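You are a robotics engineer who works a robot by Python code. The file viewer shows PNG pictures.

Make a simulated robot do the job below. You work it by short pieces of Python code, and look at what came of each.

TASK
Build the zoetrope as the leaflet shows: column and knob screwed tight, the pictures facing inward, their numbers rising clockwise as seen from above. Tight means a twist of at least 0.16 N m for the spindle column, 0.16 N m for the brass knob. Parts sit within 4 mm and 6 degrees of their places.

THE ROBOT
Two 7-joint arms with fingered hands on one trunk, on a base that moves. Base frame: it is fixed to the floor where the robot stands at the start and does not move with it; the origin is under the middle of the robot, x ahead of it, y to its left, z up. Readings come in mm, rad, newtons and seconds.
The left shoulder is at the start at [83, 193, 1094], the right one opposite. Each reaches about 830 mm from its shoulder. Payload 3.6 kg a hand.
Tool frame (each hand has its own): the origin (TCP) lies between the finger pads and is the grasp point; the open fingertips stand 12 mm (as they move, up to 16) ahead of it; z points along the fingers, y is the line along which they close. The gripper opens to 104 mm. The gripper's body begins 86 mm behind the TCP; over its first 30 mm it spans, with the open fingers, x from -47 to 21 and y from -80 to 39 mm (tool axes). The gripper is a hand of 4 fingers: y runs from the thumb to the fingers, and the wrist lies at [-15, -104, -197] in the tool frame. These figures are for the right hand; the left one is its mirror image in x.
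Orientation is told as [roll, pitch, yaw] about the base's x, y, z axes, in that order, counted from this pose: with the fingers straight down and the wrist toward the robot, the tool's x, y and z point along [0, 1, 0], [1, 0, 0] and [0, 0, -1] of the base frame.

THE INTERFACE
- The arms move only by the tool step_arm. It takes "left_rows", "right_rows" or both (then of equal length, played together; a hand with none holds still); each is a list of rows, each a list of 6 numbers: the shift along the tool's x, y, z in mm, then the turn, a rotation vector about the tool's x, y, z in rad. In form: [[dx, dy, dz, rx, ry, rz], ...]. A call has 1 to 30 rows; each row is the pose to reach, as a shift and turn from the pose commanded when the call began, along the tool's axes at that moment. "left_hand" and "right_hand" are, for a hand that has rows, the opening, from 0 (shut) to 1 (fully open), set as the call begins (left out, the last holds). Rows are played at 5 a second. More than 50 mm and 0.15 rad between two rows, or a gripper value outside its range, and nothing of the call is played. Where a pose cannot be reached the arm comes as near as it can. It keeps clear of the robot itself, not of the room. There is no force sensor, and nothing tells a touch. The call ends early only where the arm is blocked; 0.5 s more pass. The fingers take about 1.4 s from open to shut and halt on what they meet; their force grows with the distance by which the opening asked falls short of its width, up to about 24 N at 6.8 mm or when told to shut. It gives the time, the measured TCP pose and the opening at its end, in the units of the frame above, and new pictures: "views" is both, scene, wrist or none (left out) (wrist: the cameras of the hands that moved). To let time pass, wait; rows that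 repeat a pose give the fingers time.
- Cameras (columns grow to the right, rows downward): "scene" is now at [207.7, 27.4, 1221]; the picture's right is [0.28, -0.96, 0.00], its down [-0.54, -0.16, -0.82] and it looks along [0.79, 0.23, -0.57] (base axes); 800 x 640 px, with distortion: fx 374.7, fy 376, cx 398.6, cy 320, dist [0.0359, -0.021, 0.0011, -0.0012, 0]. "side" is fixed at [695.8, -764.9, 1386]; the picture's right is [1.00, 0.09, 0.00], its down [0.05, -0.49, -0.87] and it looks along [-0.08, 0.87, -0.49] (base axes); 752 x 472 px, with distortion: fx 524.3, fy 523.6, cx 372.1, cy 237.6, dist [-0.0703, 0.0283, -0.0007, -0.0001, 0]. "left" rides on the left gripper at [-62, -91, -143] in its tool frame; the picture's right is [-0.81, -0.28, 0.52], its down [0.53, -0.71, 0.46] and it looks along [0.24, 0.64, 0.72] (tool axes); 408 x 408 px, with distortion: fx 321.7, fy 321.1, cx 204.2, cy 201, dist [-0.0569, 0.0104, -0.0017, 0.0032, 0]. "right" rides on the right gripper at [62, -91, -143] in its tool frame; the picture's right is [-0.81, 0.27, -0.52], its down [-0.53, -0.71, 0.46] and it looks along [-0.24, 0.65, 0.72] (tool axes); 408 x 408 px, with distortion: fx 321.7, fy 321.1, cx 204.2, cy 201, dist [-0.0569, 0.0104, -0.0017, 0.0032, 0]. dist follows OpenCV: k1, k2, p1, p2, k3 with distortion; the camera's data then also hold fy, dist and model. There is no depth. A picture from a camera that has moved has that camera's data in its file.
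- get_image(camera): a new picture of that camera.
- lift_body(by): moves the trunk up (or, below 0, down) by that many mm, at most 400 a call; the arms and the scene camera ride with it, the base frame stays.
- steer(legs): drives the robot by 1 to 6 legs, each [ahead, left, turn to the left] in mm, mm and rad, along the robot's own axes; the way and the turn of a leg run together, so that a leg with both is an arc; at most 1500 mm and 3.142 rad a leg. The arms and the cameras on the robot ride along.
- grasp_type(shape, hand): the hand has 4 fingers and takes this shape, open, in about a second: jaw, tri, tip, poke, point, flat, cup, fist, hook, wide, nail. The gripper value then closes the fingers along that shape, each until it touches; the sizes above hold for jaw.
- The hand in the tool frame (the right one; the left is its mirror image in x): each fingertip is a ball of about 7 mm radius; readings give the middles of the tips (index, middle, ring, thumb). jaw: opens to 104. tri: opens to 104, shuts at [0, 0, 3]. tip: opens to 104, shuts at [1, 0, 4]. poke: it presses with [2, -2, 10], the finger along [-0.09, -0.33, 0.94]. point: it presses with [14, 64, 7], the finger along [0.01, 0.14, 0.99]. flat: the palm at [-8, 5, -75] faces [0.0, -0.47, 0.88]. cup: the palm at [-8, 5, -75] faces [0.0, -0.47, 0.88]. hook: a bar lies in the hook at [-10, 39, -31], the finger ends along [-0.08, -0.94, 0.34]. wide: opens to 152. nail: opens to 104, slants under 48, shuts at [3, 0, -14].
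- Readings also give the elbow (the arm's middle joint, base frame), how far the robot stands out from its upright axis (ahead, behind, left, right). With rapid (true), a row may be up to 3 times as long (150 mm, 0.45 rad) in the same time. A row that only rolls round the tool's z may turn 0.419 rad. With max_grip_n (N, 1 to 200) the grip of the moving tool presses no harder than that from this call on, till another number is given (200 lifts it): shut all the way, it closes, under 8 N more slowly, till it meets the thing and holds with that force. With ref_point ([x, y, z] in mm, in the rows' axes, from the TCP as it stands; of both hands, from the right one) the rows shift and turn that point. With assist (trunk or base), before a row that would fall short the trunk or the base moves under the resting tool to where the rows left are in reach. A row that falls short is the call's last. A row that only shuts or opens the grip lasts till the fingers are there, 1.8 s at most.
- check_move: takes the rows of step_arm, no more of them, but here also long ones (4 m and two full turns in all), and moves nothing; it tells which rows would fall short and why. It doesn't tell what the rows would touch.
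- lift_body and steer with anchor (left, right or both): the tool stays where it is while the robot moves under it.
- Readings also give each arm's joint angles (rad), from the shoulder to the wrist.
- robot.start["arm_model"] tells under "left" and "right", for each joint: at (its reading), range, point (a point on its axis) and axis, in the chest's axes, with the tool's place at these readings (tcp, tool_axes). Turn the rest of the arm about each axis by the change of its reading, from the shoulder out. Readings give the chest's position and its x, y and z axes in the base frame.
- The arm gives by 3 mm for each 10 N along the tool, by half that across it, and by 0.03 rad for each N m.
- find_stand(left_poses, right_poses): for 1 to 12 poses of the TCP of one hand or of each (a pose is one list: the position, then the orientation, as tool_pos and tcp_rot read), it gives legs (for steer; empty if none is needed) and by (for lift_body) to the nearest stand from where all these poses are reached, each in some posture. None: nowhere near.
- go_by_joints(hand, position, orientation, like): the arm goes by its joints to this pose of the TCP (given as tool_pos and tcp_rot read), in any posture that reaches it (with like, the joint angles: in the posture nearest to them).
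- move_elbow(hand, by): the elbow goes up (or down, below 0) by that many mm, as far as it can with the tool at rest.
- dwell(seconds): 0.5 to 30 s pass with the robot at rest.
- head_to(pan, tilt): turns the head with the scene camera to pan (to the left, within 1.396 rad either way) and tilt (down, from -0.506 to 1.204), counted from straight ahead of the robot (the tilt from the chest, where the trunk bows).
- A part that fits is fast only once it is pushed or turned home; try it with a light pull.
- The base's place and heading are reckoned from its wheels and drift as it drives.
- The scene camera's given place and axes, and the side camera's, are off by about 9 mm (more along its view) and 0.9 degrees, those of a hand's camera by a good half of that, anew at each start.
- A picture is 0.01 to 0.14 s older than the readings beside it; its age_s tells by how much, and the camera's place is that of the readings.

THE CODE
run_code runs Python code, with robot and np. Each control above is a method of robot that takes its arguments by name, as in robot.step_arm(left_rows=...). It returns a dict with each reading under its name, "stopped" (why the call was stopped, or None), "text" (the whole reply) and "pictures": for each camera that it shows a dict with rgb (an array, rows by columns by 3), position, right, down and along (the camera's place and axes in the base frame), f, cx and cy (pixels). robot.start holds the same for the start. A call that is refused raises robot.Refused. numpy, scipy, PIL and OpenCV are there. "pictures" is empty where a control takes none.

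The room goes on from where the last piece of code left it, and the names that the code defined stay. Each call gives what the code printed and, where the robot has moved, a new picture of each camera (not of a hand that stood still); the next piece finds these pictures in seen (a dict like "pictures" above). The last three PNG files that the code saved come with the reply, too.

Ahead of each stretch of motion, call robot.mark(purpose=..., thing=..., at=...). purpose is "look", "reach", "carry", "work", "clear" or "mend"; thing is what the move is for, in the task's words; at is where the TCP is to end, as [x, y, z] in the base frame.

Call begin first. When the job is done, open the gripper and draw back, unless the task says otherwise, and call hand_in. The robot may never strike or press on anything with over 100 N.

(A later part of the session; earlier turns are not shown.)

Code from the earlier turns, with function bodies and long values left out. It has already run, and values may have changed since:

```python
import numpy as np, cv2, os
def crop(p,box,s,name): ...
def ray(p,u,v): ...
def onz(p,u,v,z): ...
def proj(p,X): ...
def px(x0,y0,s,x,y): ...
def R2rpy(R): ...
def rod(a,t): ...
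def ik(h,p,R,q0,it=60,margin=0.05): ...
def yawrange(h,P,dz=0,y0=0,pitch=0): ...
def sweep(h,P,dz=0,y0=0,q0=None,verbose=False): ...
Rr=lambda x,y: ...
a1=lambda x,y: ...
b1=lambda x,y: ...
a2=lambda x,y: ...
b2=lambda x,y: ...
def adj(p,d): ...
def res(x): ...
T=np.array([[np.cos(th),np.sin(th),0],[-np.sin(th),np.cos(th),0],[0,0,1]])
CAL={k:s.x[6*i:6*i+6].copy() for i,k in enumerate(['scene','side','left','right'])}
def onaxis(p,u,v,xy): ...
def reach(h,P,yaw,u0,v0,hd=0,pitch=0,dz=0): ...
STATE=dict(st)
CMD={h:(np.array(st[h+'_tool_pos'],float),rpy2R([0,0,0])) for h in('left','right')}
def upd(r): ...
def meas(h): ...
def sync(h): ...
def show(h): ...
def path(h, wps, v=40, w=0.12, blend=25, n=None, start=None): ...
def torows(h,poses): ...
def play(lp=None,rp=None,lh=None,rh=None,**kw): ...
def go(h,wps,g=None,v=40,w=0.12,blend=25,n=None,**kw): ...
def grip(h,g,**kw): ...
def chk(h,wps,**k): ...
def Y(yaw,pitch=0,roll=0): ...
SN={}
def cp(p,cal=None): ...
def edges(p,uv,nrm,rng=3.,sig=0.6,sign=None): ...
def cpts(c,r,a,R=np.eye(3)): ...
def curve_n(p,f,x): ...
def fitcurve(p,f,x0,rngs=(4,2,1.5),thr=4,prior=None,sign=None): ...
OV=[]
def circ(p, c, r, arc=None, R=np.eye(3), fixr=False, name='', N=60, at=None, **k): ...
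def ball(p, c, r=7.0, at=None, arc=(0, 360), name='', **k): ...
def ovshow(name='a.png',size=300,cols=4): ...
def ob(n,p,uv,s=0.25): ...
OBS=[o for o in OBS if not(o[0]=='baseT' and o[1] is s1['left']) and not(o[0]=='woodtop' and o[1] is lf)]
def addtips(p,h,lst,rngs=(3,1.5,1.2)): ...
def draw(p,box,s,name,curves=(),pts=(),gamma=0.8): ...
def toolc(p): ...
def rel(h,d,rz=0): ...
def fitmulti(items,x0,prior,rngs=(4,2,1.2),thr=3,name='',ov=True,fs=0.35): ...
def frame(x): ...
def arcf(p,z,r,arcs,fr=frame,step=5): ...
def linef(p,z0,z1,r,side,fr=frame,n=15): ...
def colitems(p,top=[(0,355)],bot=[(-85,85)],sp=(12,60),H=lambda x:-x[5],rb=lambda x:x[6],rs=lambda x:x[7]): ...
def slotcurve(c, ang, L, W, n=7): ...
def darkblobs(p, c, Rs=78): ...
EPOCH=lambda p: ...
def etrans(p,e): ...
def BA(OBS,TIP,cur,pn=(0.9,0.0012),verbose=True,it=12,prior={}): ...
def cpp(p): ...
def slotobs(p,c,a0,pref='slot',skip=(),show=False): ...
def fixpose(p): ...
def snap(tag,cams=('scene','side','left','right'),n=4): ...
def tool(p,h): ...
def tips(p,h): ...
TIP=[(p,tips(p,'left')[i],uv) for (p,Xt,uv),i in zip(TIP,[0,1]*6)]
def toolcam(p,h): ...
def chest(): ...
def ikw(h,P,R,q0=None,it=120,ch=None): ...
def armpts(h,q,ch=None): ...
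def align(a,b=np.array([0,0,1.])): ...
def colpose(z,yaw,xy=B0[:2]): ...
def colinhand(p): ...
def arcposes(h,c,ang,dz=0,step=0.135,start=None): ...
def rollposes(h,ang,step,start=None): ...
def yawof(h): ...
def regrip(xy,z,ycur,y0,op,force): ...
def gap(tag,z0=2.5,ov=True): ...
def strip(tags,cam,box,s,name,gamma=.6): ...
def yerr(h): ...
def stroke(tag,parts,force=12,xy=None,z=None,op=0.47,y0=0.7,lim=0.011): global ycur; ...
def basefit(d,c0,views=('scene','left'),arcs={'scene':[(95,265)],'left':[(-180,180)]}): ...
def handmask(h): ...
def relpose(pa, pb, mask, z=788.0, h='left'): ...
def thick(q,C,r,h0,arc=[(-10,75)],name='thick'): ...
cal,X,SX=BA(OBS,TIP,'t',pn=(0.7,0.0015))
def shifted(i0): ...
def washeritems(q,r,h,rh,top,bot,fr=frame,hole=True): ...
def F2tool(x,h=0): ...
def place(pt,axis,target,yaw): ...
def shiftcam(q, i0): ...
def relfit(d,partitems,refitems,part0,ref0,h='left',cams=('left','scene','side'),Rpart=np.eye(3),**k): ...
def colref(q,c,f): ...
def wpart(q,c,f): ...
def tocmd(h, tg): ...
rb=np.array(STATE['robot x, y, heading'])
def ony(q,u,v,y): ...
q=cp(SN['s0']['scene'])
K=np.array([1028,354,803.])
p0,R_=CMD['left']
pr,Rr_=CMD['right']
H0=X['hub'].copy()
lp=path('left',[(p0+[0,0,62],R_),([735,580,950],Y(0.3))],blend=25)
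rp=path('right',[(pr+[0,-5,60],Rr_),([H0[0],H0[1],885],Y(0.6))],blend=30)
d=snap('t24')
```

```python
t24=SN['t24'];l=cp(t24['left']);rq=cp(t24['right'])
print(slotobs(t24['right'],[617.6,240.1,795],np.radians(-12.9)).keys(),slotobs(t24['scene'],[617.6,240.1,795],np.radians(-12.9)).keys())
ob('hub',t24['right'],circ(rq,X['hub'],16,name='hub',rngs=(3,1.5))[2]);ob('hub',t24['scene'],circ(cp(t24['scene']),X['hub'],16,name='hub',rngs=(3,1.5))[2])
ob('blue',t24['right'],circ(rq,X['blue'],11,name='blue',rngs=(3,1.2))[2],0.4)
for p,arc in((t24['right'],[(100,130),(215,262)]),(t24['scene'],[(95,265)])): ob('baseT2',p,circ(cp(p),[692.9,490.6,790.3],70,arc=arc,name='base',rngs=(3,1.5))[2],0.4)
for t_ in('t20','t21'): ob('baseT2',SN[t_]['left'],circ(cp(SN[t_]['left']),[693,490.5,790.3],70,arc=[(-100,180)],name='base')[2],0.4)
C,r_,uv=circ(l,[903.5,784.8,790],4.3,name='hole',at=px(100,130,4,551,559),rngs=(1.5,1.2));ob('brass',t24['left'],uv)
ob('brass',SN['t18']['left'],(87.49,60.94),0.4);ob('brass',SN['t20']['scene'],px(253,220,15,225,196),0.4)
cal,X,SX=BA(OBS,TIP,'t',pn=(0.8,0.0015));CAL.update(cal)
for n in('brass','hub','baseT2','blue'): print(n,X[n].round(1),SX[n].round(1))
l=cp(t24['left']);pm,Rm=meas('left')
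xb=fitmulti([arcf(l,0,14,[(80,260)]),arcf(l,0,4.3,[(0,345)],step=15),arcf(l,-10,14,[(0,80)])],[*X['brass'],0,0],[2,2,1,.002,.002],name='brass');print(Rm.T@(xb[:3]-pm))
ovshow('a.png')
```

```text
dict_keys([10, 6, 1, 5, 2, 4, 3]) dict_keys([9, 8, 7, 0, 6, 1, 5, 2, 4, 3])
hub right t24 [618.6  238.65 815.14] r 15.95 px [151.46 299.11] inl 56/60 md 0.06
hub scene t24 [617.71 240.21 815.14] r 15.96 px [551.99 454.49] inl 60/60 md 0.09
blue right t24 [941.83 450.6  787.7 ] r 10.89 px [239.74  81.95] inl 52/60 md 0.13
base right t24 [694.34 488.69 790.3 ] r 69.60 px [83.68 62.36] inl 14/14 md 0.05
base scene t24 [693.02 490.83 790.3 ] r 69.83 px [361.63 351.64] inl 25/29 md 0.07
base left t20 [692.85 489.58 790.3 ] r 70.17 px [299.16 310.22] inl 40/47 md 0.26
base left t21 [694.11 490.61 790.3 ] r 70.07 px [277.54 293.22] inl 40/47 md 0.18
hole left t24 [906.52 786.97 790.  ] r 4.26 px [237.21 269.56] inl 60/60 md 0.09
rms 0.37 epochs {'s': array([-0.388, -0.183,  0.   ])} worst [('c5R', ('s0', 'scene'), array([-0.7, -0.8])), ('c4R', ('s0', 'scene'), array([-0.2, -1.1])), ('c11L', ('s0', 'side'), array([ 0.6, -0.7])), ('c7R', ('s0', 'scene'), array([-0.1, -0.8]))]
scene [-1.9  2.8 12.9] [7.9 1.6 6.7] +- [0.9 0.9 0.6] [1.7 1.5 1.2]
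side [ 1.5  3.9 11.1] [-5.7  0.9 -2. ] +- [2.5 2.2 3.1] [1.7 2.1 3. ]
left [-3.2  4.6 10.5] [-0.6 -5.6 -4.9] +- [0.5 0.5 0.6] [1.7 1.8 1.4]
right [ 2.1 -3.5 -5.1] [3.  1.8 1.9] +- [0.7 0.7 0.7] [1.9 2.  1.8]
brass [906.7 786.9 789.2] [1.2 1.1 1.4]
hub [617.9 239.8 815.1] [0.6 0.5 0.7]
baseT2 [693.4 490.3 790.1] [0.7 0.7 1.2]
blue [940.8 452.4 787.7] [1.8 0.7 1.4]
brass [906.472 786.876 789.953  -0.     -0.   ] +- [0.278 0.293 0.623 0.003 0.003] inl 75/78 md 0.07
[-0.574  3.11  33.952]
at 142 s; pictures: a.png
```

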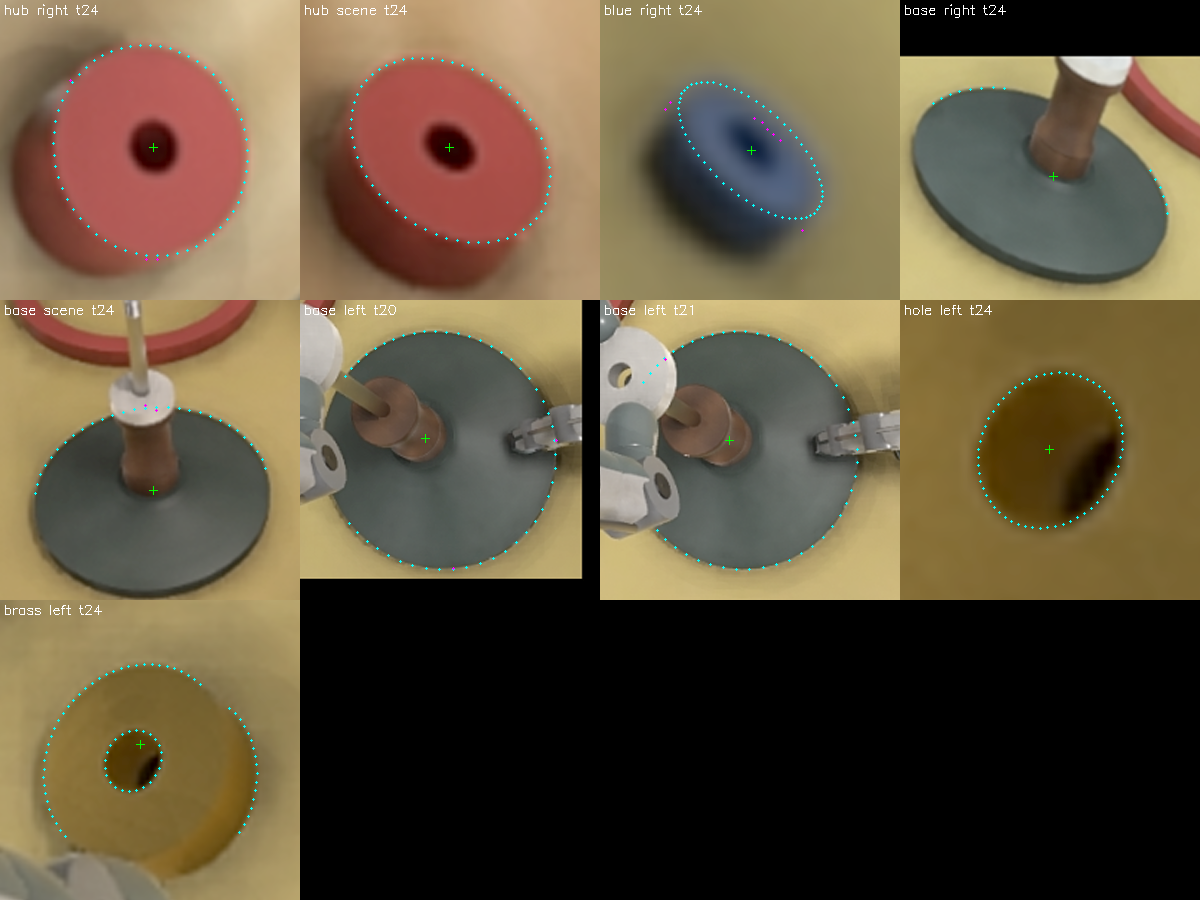

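```python
go('left',[rel('left',[-0.5,2.9,15]),rel('left',[-0.5,2.9,33.3])],v=13,blend=5);print(STATE['left_fingertips'])
d=snap('t25',('left',));l=cp(d['left']);pm,Rm=meas('left');print(Rm.T@(circ(l,X['brass'],4.3,name='hole',rngs=(3,1.5,1.2))[0]-pm));OV.clear()
grip('left',0,max_grip_n=6);print(STATE['left_fingertips']);snap('t25b',('left',))
robot.mark(purpose='carry',thing='brass washer',at=[693,490,900])
go('left',[rel('left',[0,0,-24])],n=4);print(STATE['left_fingertips'])
d=snap('t26');strip(['t25','t25b','t26'],'left',(160,195,270,315),4.5,'a.png',.8)
```

```text
left pos [903.1 785.5 791.1] rpy [ 0.    -0.005  0.349] err [-3.3  0.2  2.4] [ 0.002 -0.005 -0.001] w 42.6 q [ 1.94  0.58 -1.54  0.22  1.65 -0.74 -0.04]
[[-7.9, 27.6, 3.9], [8.8, 28.4, 3.6], [24.9, -7.2, -55.2], [0.4, -28.9, 3.2]]
hole left t25 [904.78 785.54 789.24] r 4.27 px [211.14 253.8 ] inl 60/60 md 0.10
[-0.536  1.585  1.871]
left pos [903.8 784.7 791.6] rpy [ 0.    -0.005  0.349] err [-2.6 -0.6  2.9] [ 0.002 -0.005 -0.001] w 32.1 q [ 1.94  0.58 -1.54  0.22  1.65 -0.74 -0.04]
[[-8.0, 20.2, 4.2], [9.3, 20.7, 4.2], [24.9, -7.2, -55.2], [-0.4, -23.6, 3.5]]
left pos [905.3 784.9 814.2] rpy [ 0.002 -0.001  0.349] err [-1.1 -0.4  1.5] [ 0.002 -0.    -0.001] w 20.3 q [ 1.98  0.65 -1.53  0.36  1.54 -0.78  0.06]
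[[-8.0, 14.2, 4.0], [9.0, 14.2, 4.2], [25.1, -6.0, -62.1], [-1.1, -21.6, 2.3]]
at 146 s; pictures: scene, left, side, a.png
```

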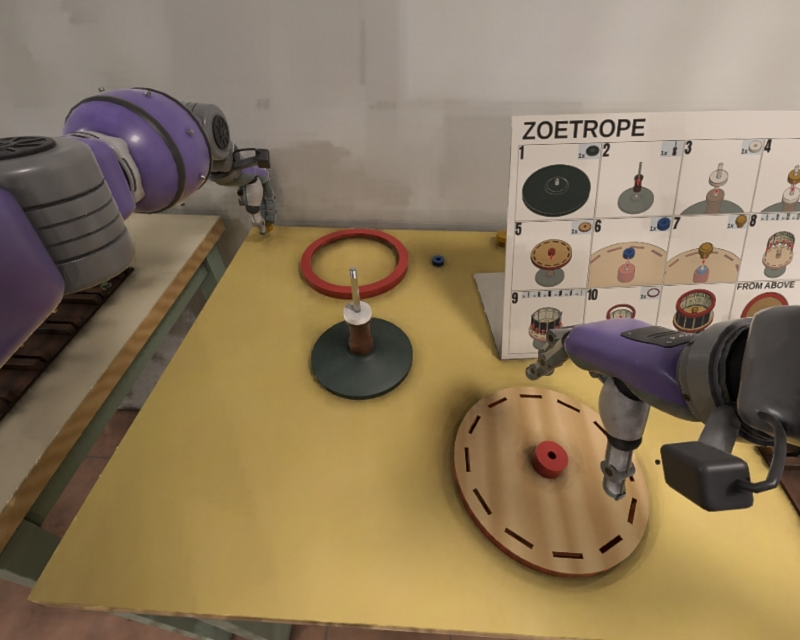

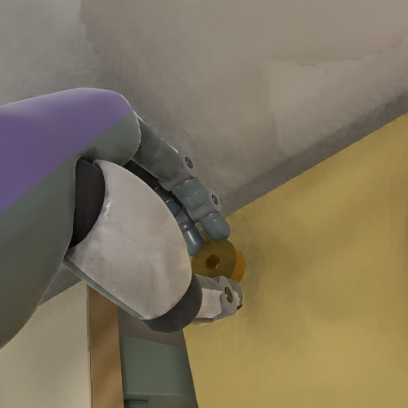

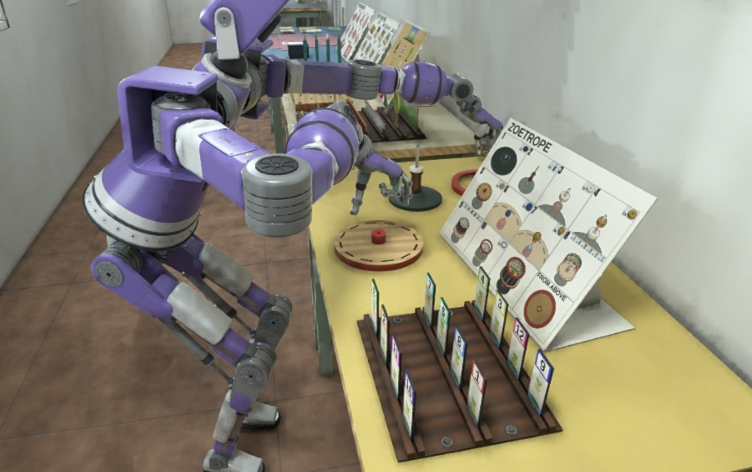

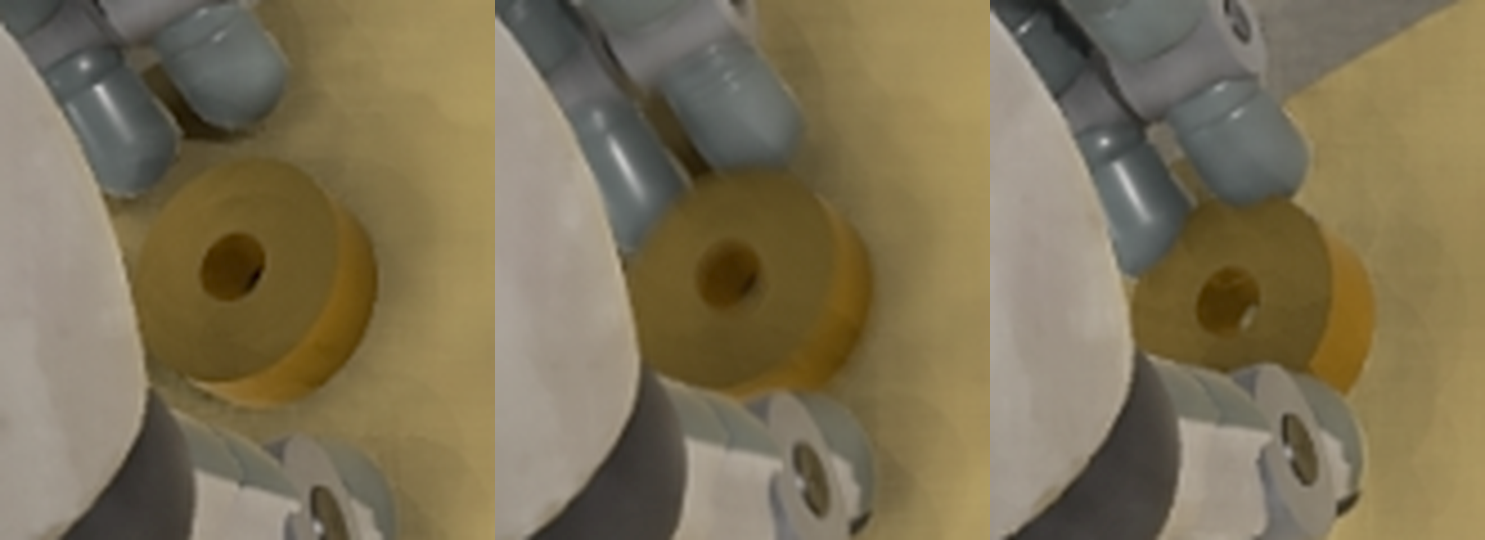

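```python
def brassfit(p,x0,name='brass'):
    return fitmulti(washeritems(toolcam(p,'left'),14,10,4.28,[(20,100),(215,250)],[(15,80)]),x0,[2,2,2,.1,.1],name=name,thr=1.5,rngs=(3,2,1.2))
xl=brassfit(SN['t26']['left'],[0,3,-2.5,0,0]);ovshow('a.png',500)
```

```text
brass [ 0.919  1.911 -3.418  0.046  0.02 ] +- [0.279 0.537 0.839 0.037 0.014] inl 48/55 md 0.16
at 146 s; pictures: a.png
```

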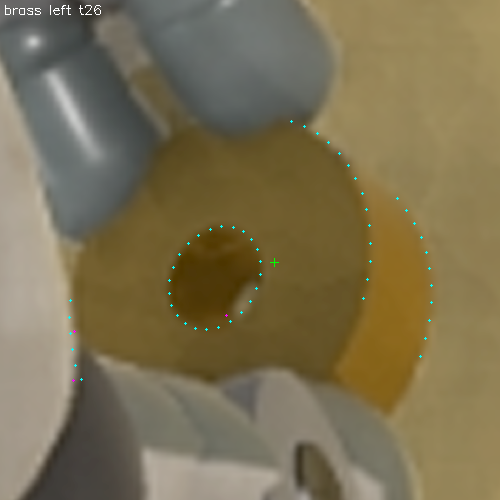

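```python
p0,R_=CMD['left']
go('left',[(p0+[-25,-20,14],R_),([745,610,840],Y(0.2))],blend=20);print(STATE['left_fingertips'])
d=snap('t27');xl=brassfit(d['left'],xl);ovshow('a.png',500)
```

```text
left pos [745.4 612.1 840.1] rpy [ 0.003 -0.003  0.202] err [0.4 2.1 0.1] [ 0.004 -0.002  0.002] w 20.1 q [ 2.12  1.23 -1.73  1.95  0.91 -1.06  1.12]
[[-8.8, 13.3, 3.4], [8.8, 14.1, 4.3], [24.8, -5.1, -63.5], [-1.1, -21.2, 2.9]]
brass [ 1.081  1.605 -3.602  0.052  0.019] +- [0.282 0.561 0.883 0.038 0.014] inl 45/55 md 0.12
at 148 s; pictures: scene, left, side, a.png
```

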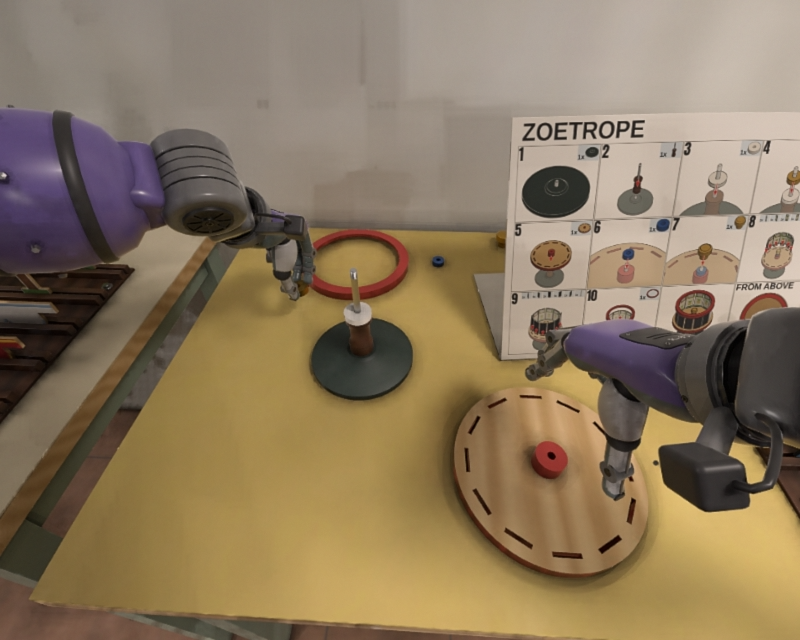

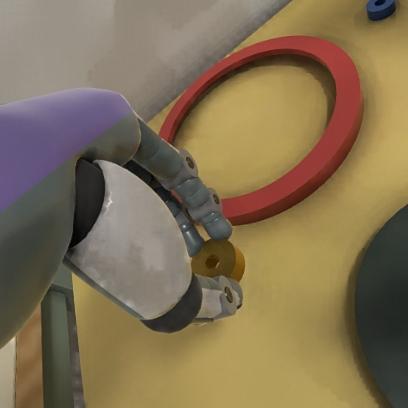

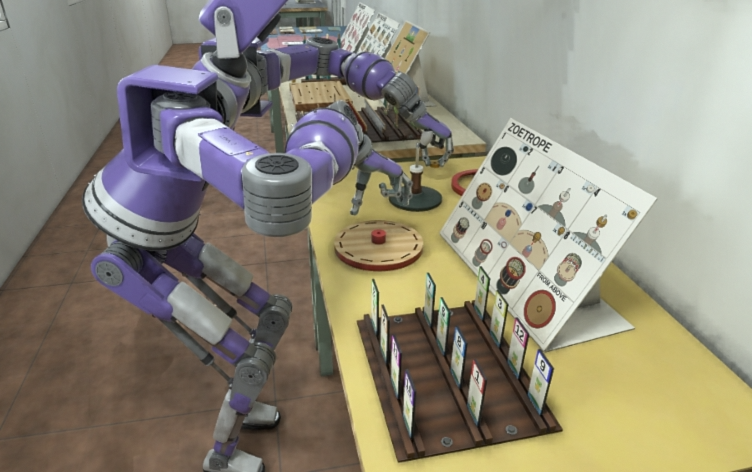

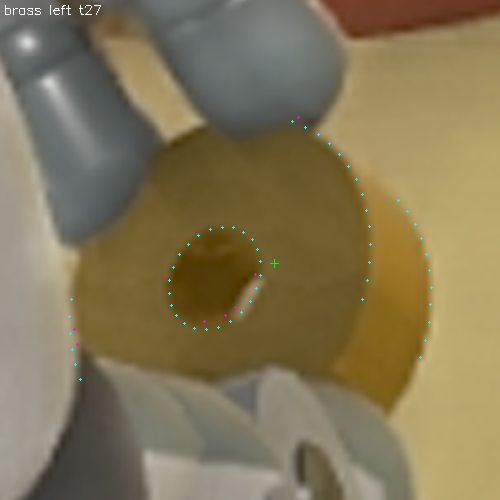

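```python
S=np.array([693.3,490.4,935.0])
xh=xl.copy();xh[3]=0.03
pt,axs=F2tool(xh,10);tg=place(pt,axs,S+[0,0,7],0.1);p0,R_=CMD['left']
go('left',[([730,575,968],R_),(tg[0]+[0,20,14],tg[1]),tg],blend=25)
d=snap('t28');xl=brassfit(d['left'],xl)
l=cp(d['left']);a_=circ(l,[693,490.5,871],17,arc=[(-120,120)],name='white',rngs=(3,2,1.5));c_=circ(l,[692.9,490.5,790.3],70,arc=[(-100,180)],name='base')
pm,Rm=meas('left');pt,axs=F2tool(xl,10);print('hole bottom',pm+Rm@pt,'axis',Rm@axs)
ovshow('a.png',400,3);crop(d['scene'],(310,220,400,340),8,'b.png');crop(d['side'],(385,105,455,205),8,'c.png')
```

```text
left pos [695.2 489.7 956.6] rpy [ 0.018 -0.027  0.104] err [0.3 0.3 1. ] [-0.001  0.003  0.004] w 18.3 q [ 2.36  1.07 -1.6   2.25  1.1  -1.45  1.29]
brass [ 1.537  1.639 -4.377  0.024  0.018] +- [0.307 0.597 0.941 0.039 0.015] inl 42/55 md 0.15
white left t28 [694.29 490.34 871.  ] r 17.16 px [272.8  298.48] inl 36/41 md 0.12
base left t28 [693.64 490.16 790.3 ] r 70.92 px [308.36 321.32] inl 33/47 md 0.19
hole bottom [693.549 491.153 942.209] axis [ 0.003  0.    -1.   ]
at 150 s; pictures: scene, left, side, a.png, b.png, c.png
```

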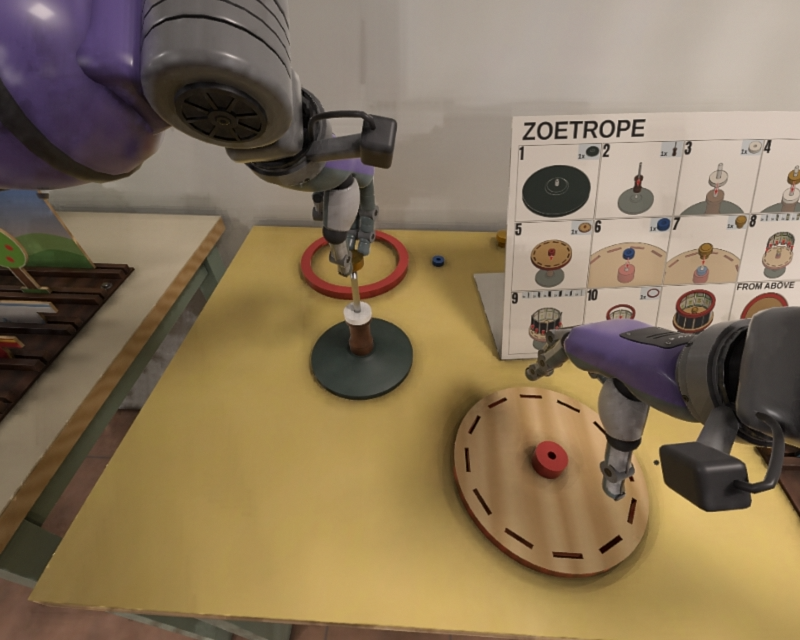

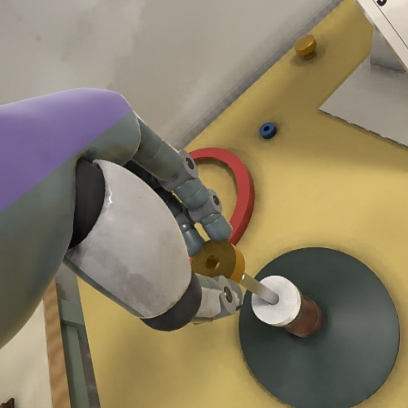

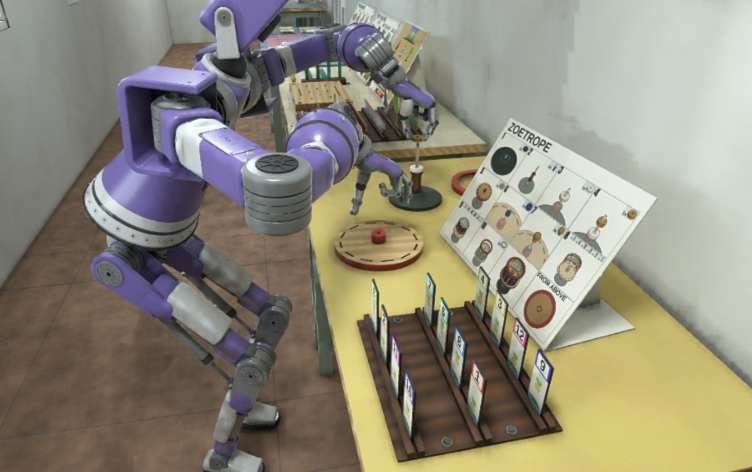

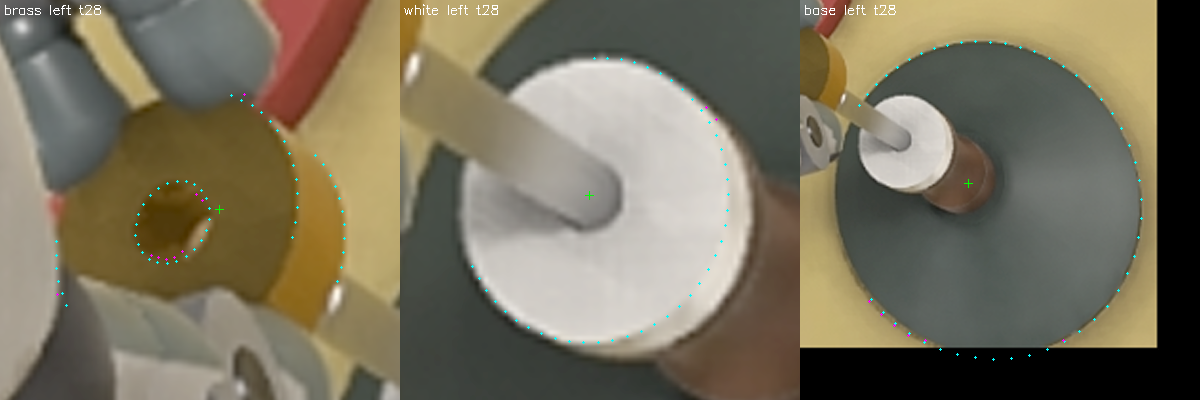

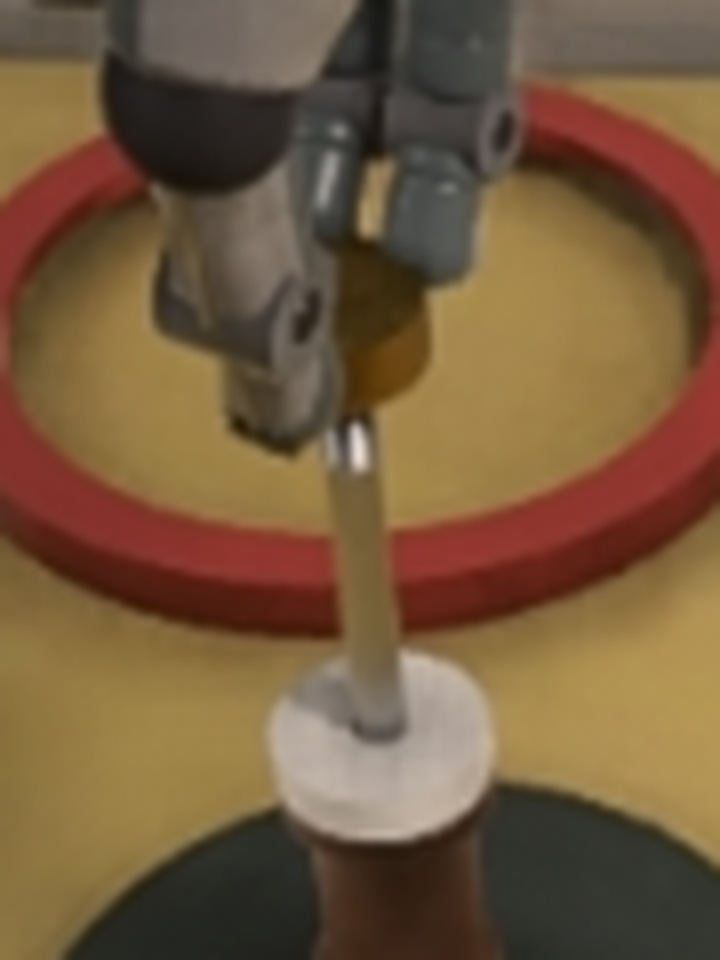

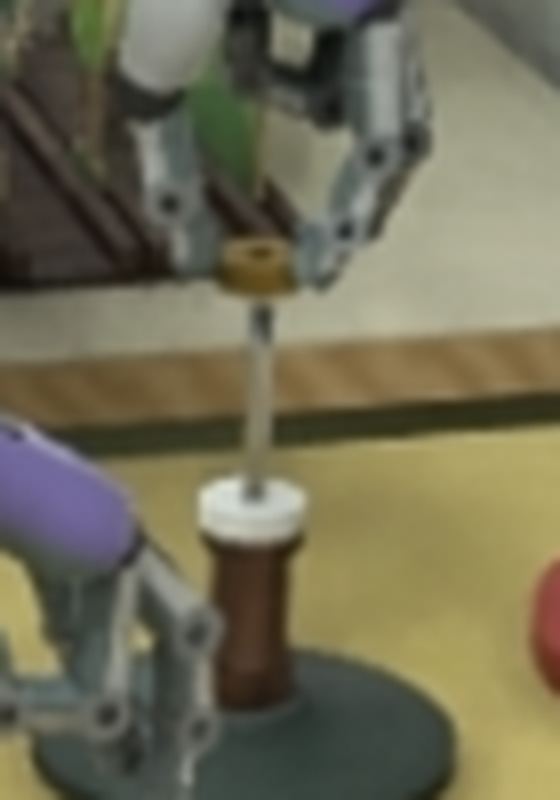

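```python
p0,R_=CMD['left']
go('left',[(p0+[1.15,-0.55,-3],R_),(p0+[1.15,-0.55,-16],R_)],n=6,blend=1)
d=snap('t29');strip(['t28','t29'],'left',(175,215,285,325),6,'b.png',.8);print(STATE['left_fingertips'])
```

```text
left pos [694.4 488.5 940. ] rpy [ 0.02  -0.024  0.102] err [-1.7 -0.4  0.4] [0.001 0.006 0.002] w 18.2 q [ 2.32  1.07 -1.62  2.25  1.05 -1.43  1.31]
[[-9.2, 13.0, 4.0], [8.8, 14.1, 4.3], [25.9, -4.9, -63.2], [1.0, -21.9, 3.5]]
at 152 s; pictures: scene, left, side, b.png
```

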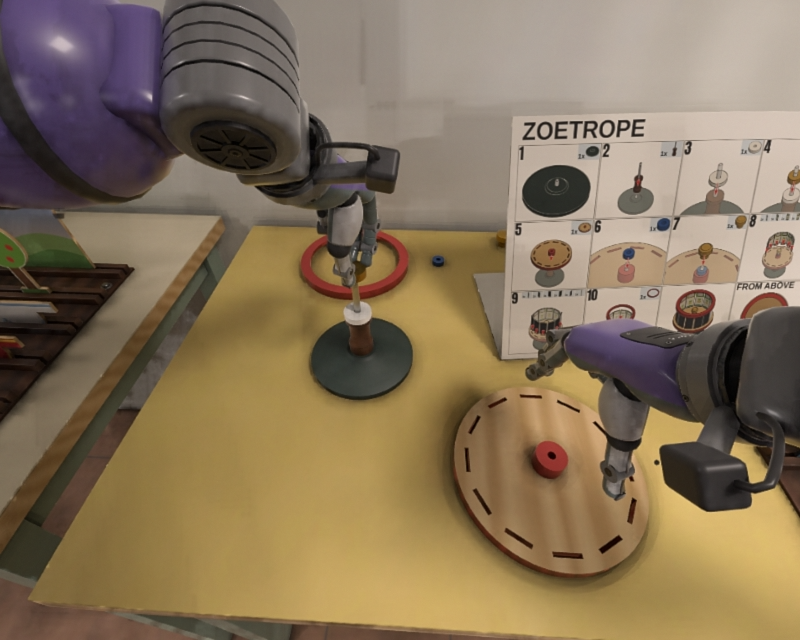

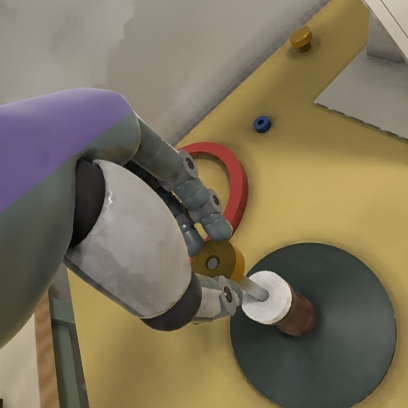

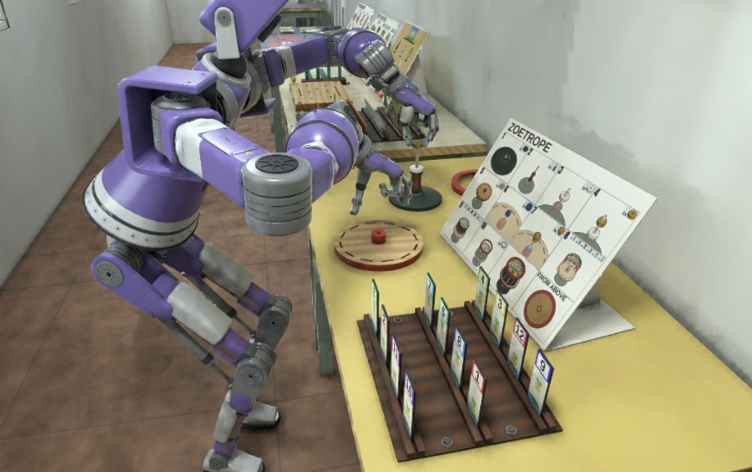

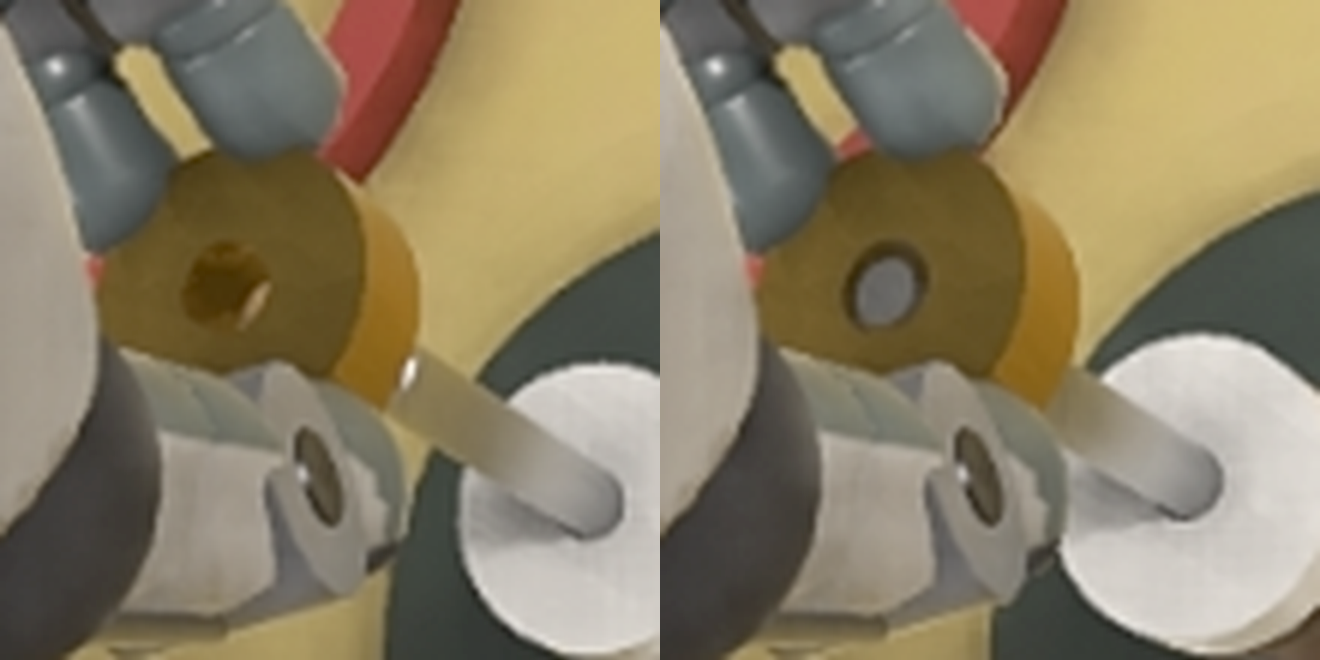

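```python
p0,R_=CMD['left']
go('left',[(p0+[-0.3,0,-53],R_)],v=13)
robot.mark(purpose='clear',thing='brass washer',at=[760,600,960])
play(lp=[CMD['left']]*2,lh=0.42)
p0,R_=CMD['left']
print(STATE['left_fingertips']);d=snap('t30');crop(d['left'],(150,190,330,370),4,'a.png')
# where the left hand can wait on its way to the blue collar, with the spindle's tip in view
Bl=X['blue'];print(T@Bl)
rq=cp(d['right']);pm,Rm=meas('right');C=circ(rq,X['hub'],16,name='hub',rngs=(3,1.5))[0];print(Rm.T@(C-pm));OV.clear()
for yaw in (0.6,0.8,1.0,1.15):
    print(yaw,ikw('right',[693,490,980],Y(yaw)),ikw('right',[618,240,808],Y(yaw))[1])
```

```text
left pos [695.7 489.5 888. ] rpy [ 0.02  -0.024  0.102] err [-0.1  0.6  1.4] [0.001 0.006 0.002] w 18.3 q [ 2.19  1.07 -1.67  2.26  0.89 -1.36  1.37]
left pos [695.8 489.4 888.1] rpy [ 0.02  -0.026  0.103] err [0.  0.5 1.5] [0.001 0.004 0.003] w 43.5 q [ 2.19  1.07 -1.67  2.26  0.89 -1.36  1.37]
[[-8.8, 28.9, 4.1], [9.7, 28.3, 3.0], [24.5, -6.5, -55.1], [-0.3, -30.5, 2.6]]
[1034.161  142.808  787.685]
hub right t30 [617.6  238.67 815.1 ] r 15.97 px [151.35 299.  ] inl 60/60 md 0.05
[ 0.526 -2.719 69.19 ]
0.6 (array([ 2.305, -0.009, -1.481,  1.543, -1.956,  1.305, -2.117]), np.float64(0.025125063337441605)) 0.015275884063534442
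0.8 (array([ 2.288,  0.028, -1.468,  1.532, -1.876,  1.204, -2.355]), np.float64(0.02095437210230087)) 0.009877066328570824
1.0 (array([ 2.275,  0.051, -1.461,  1.494, -1.755,  1.122, -2.623]), np.float64(0.021362451526152015)) 0.024019816750255704
1.15 (array([ 2.258,  0.056, -1.445,  1.449, -1.654,  1.093, -2.844]), np.float64(0.02190007851709207)) 0.039357759212844484
at 155 s; pictures: scene, left, side, a.png
```

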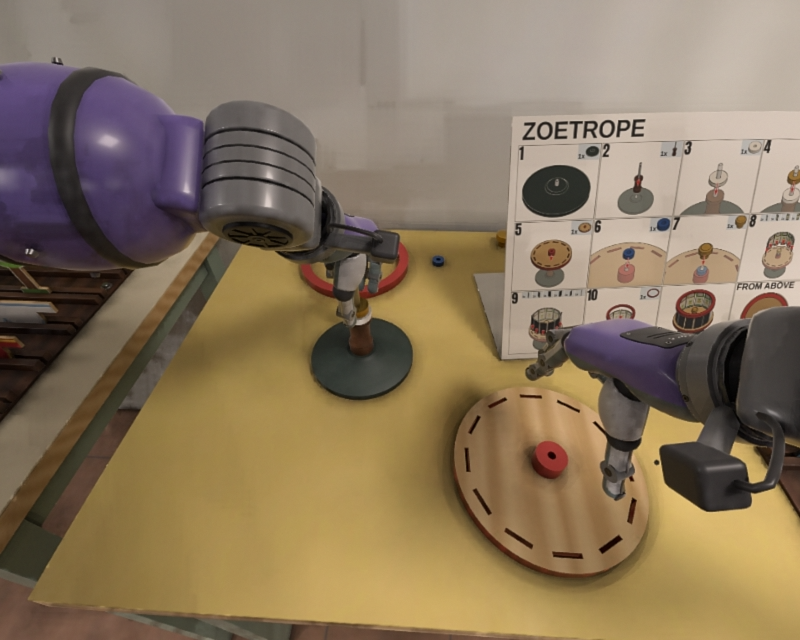

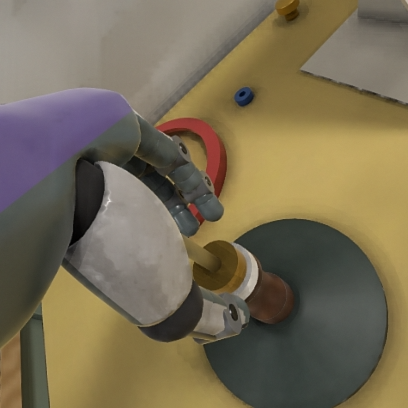

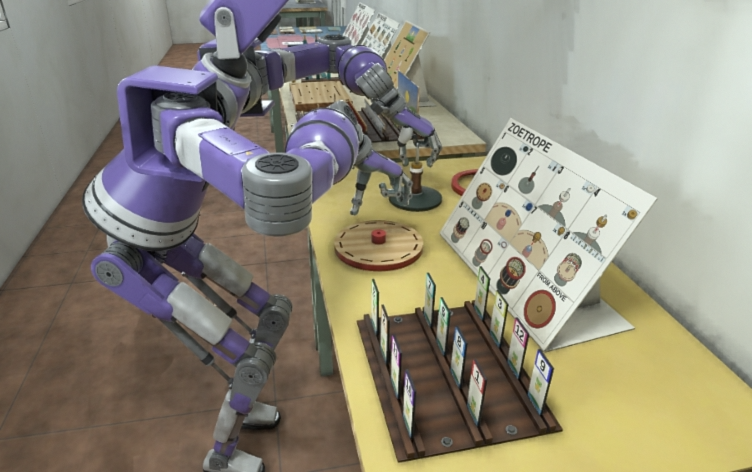

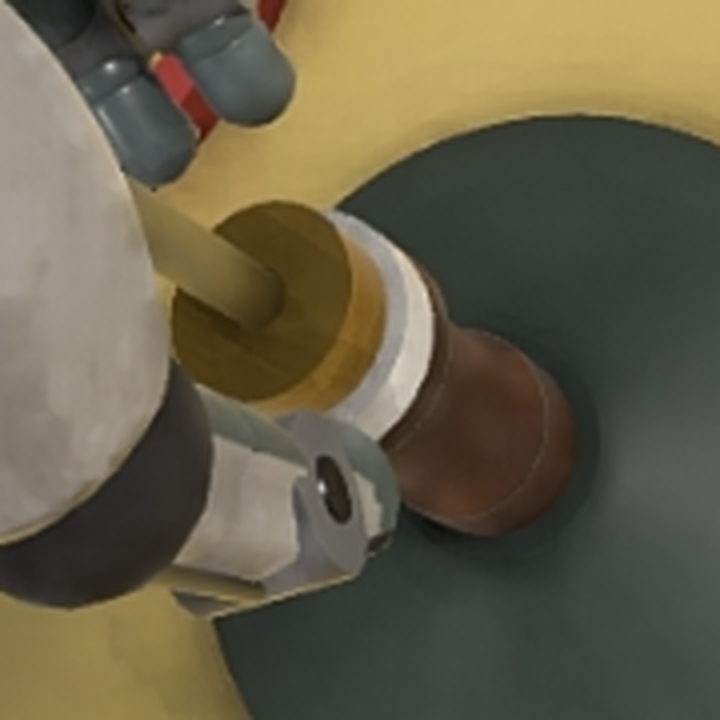

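```python
robot.mark(purpose='reach',thing='slotted disc',at=[618,240,808])
p0,R_=CMD['left']
lp=path('left',[(p0+[0,0,85],R_),([770,720,930],Y(0.1))],blend=25)
rp=path('right',[rel('right',[0.5,-2.9,35]),rel('right',[0.5,-2.9,75.5])],n=len(lp),blend=8)
play(lp=lp,rp=rp,rh=0.47)
d=snap('t31');rq=cp(d['right']);pm,Rm=meas('right');C=circ(rq,X['hub'],16,name='hub',rngs=(3,1.5))[0];print(Rm.T@(C-pm),STATE['right_fingertips']);ovshow('a.png',500)
```

```text
left pos [768.7 719.6 930.3] rpy [ 0.002 -0.003  0.103] err [-1.3 -0.4  0.3] [ 0.002 -0.003  0.003] w 43.5 q [ 2.24  1.32 -1.58  1.62  1.32 -1.05  0.46]
right pos [616.  238.6 808.7] rpy [-0.004 -0.005  0.596] err [ 0.9 -0.3 -0.8] [-0.001 -0.006 -0.004] w 48.8 q [ 1.85  0.86 -1.62  2.37 -2.46  1.16 -2.08]
hub right t31 [617.21 238.8  815.1 ] r 16.01 px [209.25 261.99] inl 33/60 md 0.22
[-0.542  1.141 -6.388] [[8.0, 31.9, 4.1], [-10.0, 31.0, 3.5], [-25.7, -6.7, -54.8], [-0.1, -32.5, 3.0]]
at 157 s; pictures: scene, right, left, side, a.png
```

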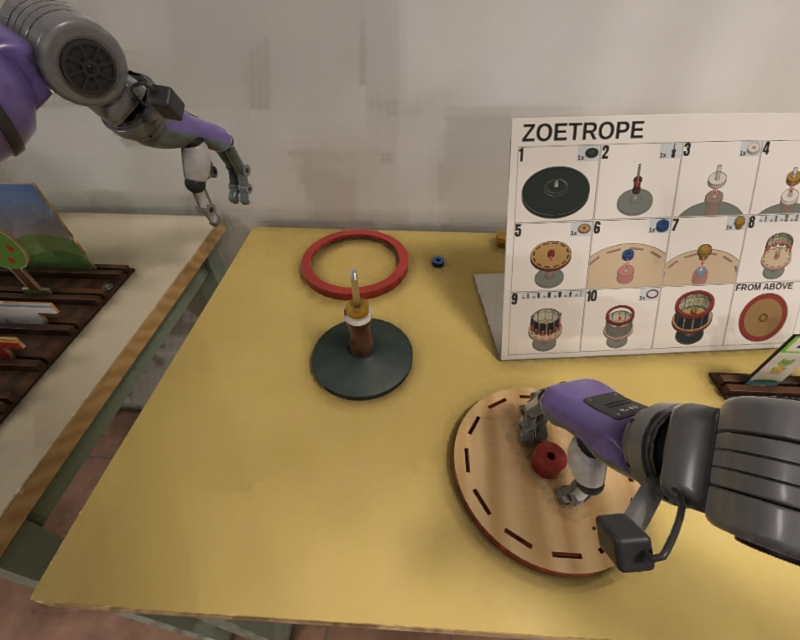

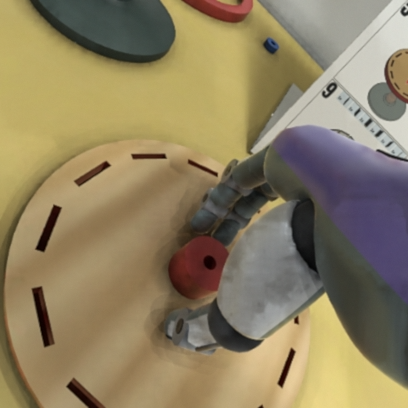

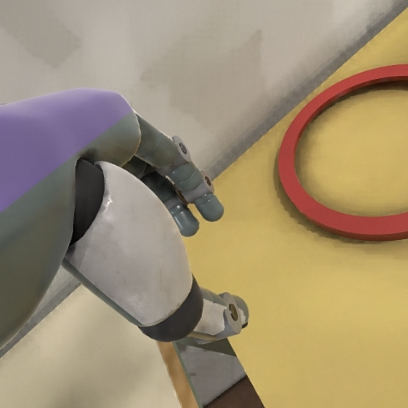

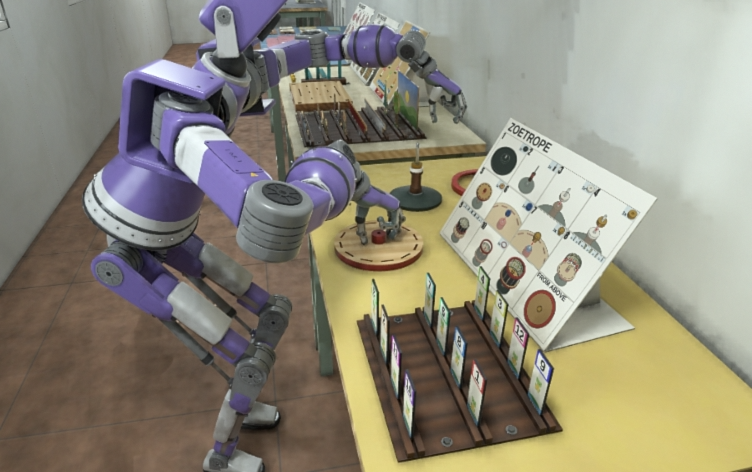

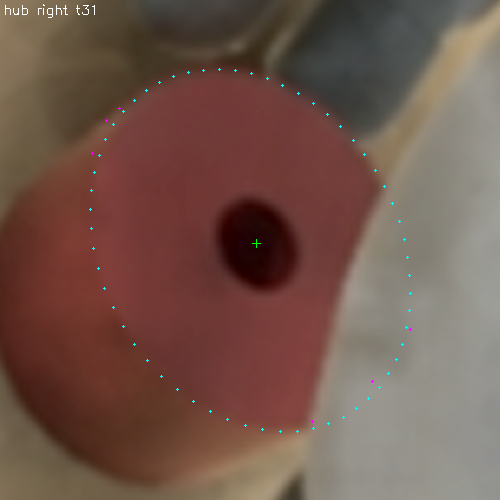

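```python
print(slotobs(d['right'],[617.6,240.1,795],np.radians(-12.9)).keys())
ob('hub',d['right'],circ(rq,X['hub'],4.3,name='hubhole',rngs=(2,1.2))[2]);ob('blue',d['right'],circ(rq,X['blue'],11,name='blue',rngs=(3,1.2))[2],0.4);OV.clear()
cal,X,SX=BA(OBS,TIP,'t',pn=(0.8,0.0015));CAL.update(cal)
SL=np.array([X['slot%d'%k] for k in range(12)]);print(SL.mean(0),np.hypot(*(SL-SL.mean(0))[:,:2].T).mean(),X['hub'])
grip('right',0,max_grip_n=20);print(STATE['right_fingertips'])
robot.mark(purpose='carry',thing='slotted disc',at=[693,490,910])
go('right',[rel('right',[0,0,-35])],n=4);print(STATE['right_fingertips'])
d=snap('t32')
RS=84.5
def discitems(q,ks,fr,ang,z=0):
    its=[]
    for k in ks:
        def f(x,d,k=k):
            c,R=fr(x);a=ang(x)+k*np.pi/6;return c+slotcurve(np.array([RS*np.cos(a),RS*np.sin(a),z]),a,26.6,4.15)(d)@R.T
        its.append((q,f))
    return its
def visible_slots(q,c,a0,R=np.eye(3),mask=None):
    ks=[]
    for k in range(12):
        a=a0+k*np.pi/6;P_=c+slotcurve(np.array([RS*np.cos(a),RS*np.sin(a),0]),a,26.6,4.15)(0)@R.T;uv=proj(q,P_);H,W=q['rgb'].shape[:2]
        if ((P_-q['position'])@q['along']).min()>30 and uv.min()>3 and uv[:,0].max()<W-4 and uv[:,1].max()<H-4 and (mask is None or mask[uv[:,1].astype(int),uv[:,0].astype(int)].all()): ks.append(k)
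    return ks
def discinhand(p,x0):
    q=toolcam(p,'right');c,R=frame(x0);ks=visible_slots(q,c,x0[5],R,handmask('right'))
    return fitmulti(discitems(q,ks,frame,lambda x:x[5])+[arcf(q,20,4.3,[(0,345)],step=15)],x0,[2,2,2,.05,.05,.05],name='disc',rngs=(4,2,1.2))
pm,Rm=tool(SN['t31']['right'],'right');F_=np.diag([1,-1,-1.]);v=F_@Rm.T@np.array([np.cos(np.radians(-12.9)),np.sin(np.radians(-12.9)),0])
x0=np.r_[F_@Rm.T@(SL.mean(0)-pm),0,0,np.arctan2(v[1],v[0])];xd=discinhand(SN['t31']['right'],x0);xd=discinhand(d['right'],xd);ovshow('a.png',500)
```

```text
dict_keys([10, 6, 5, 2, 4, 3])
hubhole right t31 [617.27 238.69 815.1 ] r 4.08 px [209.42 262.1 ] inl 60/60 md 0.04
blue right t31 [941.26 451.84 787.68] r 10.88 px [272.53  42.94] inl 52/60 md 0.20
rms 0.36 epochs {'s': array([-0.461, -0.242,  0.   ])} worst [('c5R', ('s0', 'scene'), array([-0.7, -0.8])), ('c4R', ('s0', 'scene'), array([-0.1, -1.1])), ('c11L', ('s0', 'side'), array([ 0.6, -0.7])), ('c7R', ('s0', 'scene'), array([-0.1, -0.8]))]
scene [-2.   2.7 12.9] [7.7 1.7 6.6] +- [0.9 0.9 0.6] [1.7 1.5 1.2]
side [ 1.4  3.8 11.1] [-5.8  0.9 -2. ] +- [2.5 2.2 3.1] [1.7 2.1 3. ]
left [-3.3  4.6 10.4] [-0.5 -5.4 -4.8] +- [0.5 0.5 0.6] [1.6 1.7 1.4]
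right [ 2.2 -3.7 -4.9] [2.9 1.2 2.3] +- [0.7 0.6 0.6] [1.7 1.8 1.6]
[617.865 239.734 795.215] 84.05162906992939 [617.889 239.719 815.098]
right pos [616.1 238.6 808.5] rpy [-0.004 -0.005  0.596] err [ 1.  -0.3 -1. ] [-0.001 -0.006 -0.004] w 23.1 q [ 1.85  0.86 -1.62  2.37 -2.46  1.16 -2.08]
[[8.6, 19.2, 4.2], [-9.3, 18.8, 2.8], [-25.0, -7.2, -59.4], [1.4, -18.8, 2.7]]
right pos [616.3 239.6 845.3] rpy [-0.003  0.006  0.596] err [1.2 0.7 0.8] [-0.006  0.003 -0.004] w 22.7 q [ 1.93  0.86 -1.56  2.4  -2.33  1.22 -2.09]
[[8.6, 19.2, 4.2], [-8.9, 18.1, 3.6], [-25.1, -3.7, -65.9], [0.2, -19.8, 2.7]]
disc [ -0.836  -1.719 -14.381   0.008  -0.005  -2.388] +- [0.048 0.106 0.129 0.003 0.002 0.001] inl 124/124 md 0.11
disc [  0.221  -0.287 -14.404   0.028  -0.021  -2.347] +- [0.044 0.099 0.121 0.003 0.002 0.001] inl 124/124 md 0.10
at 160 s; pictures: scene, right, side, a.png
```

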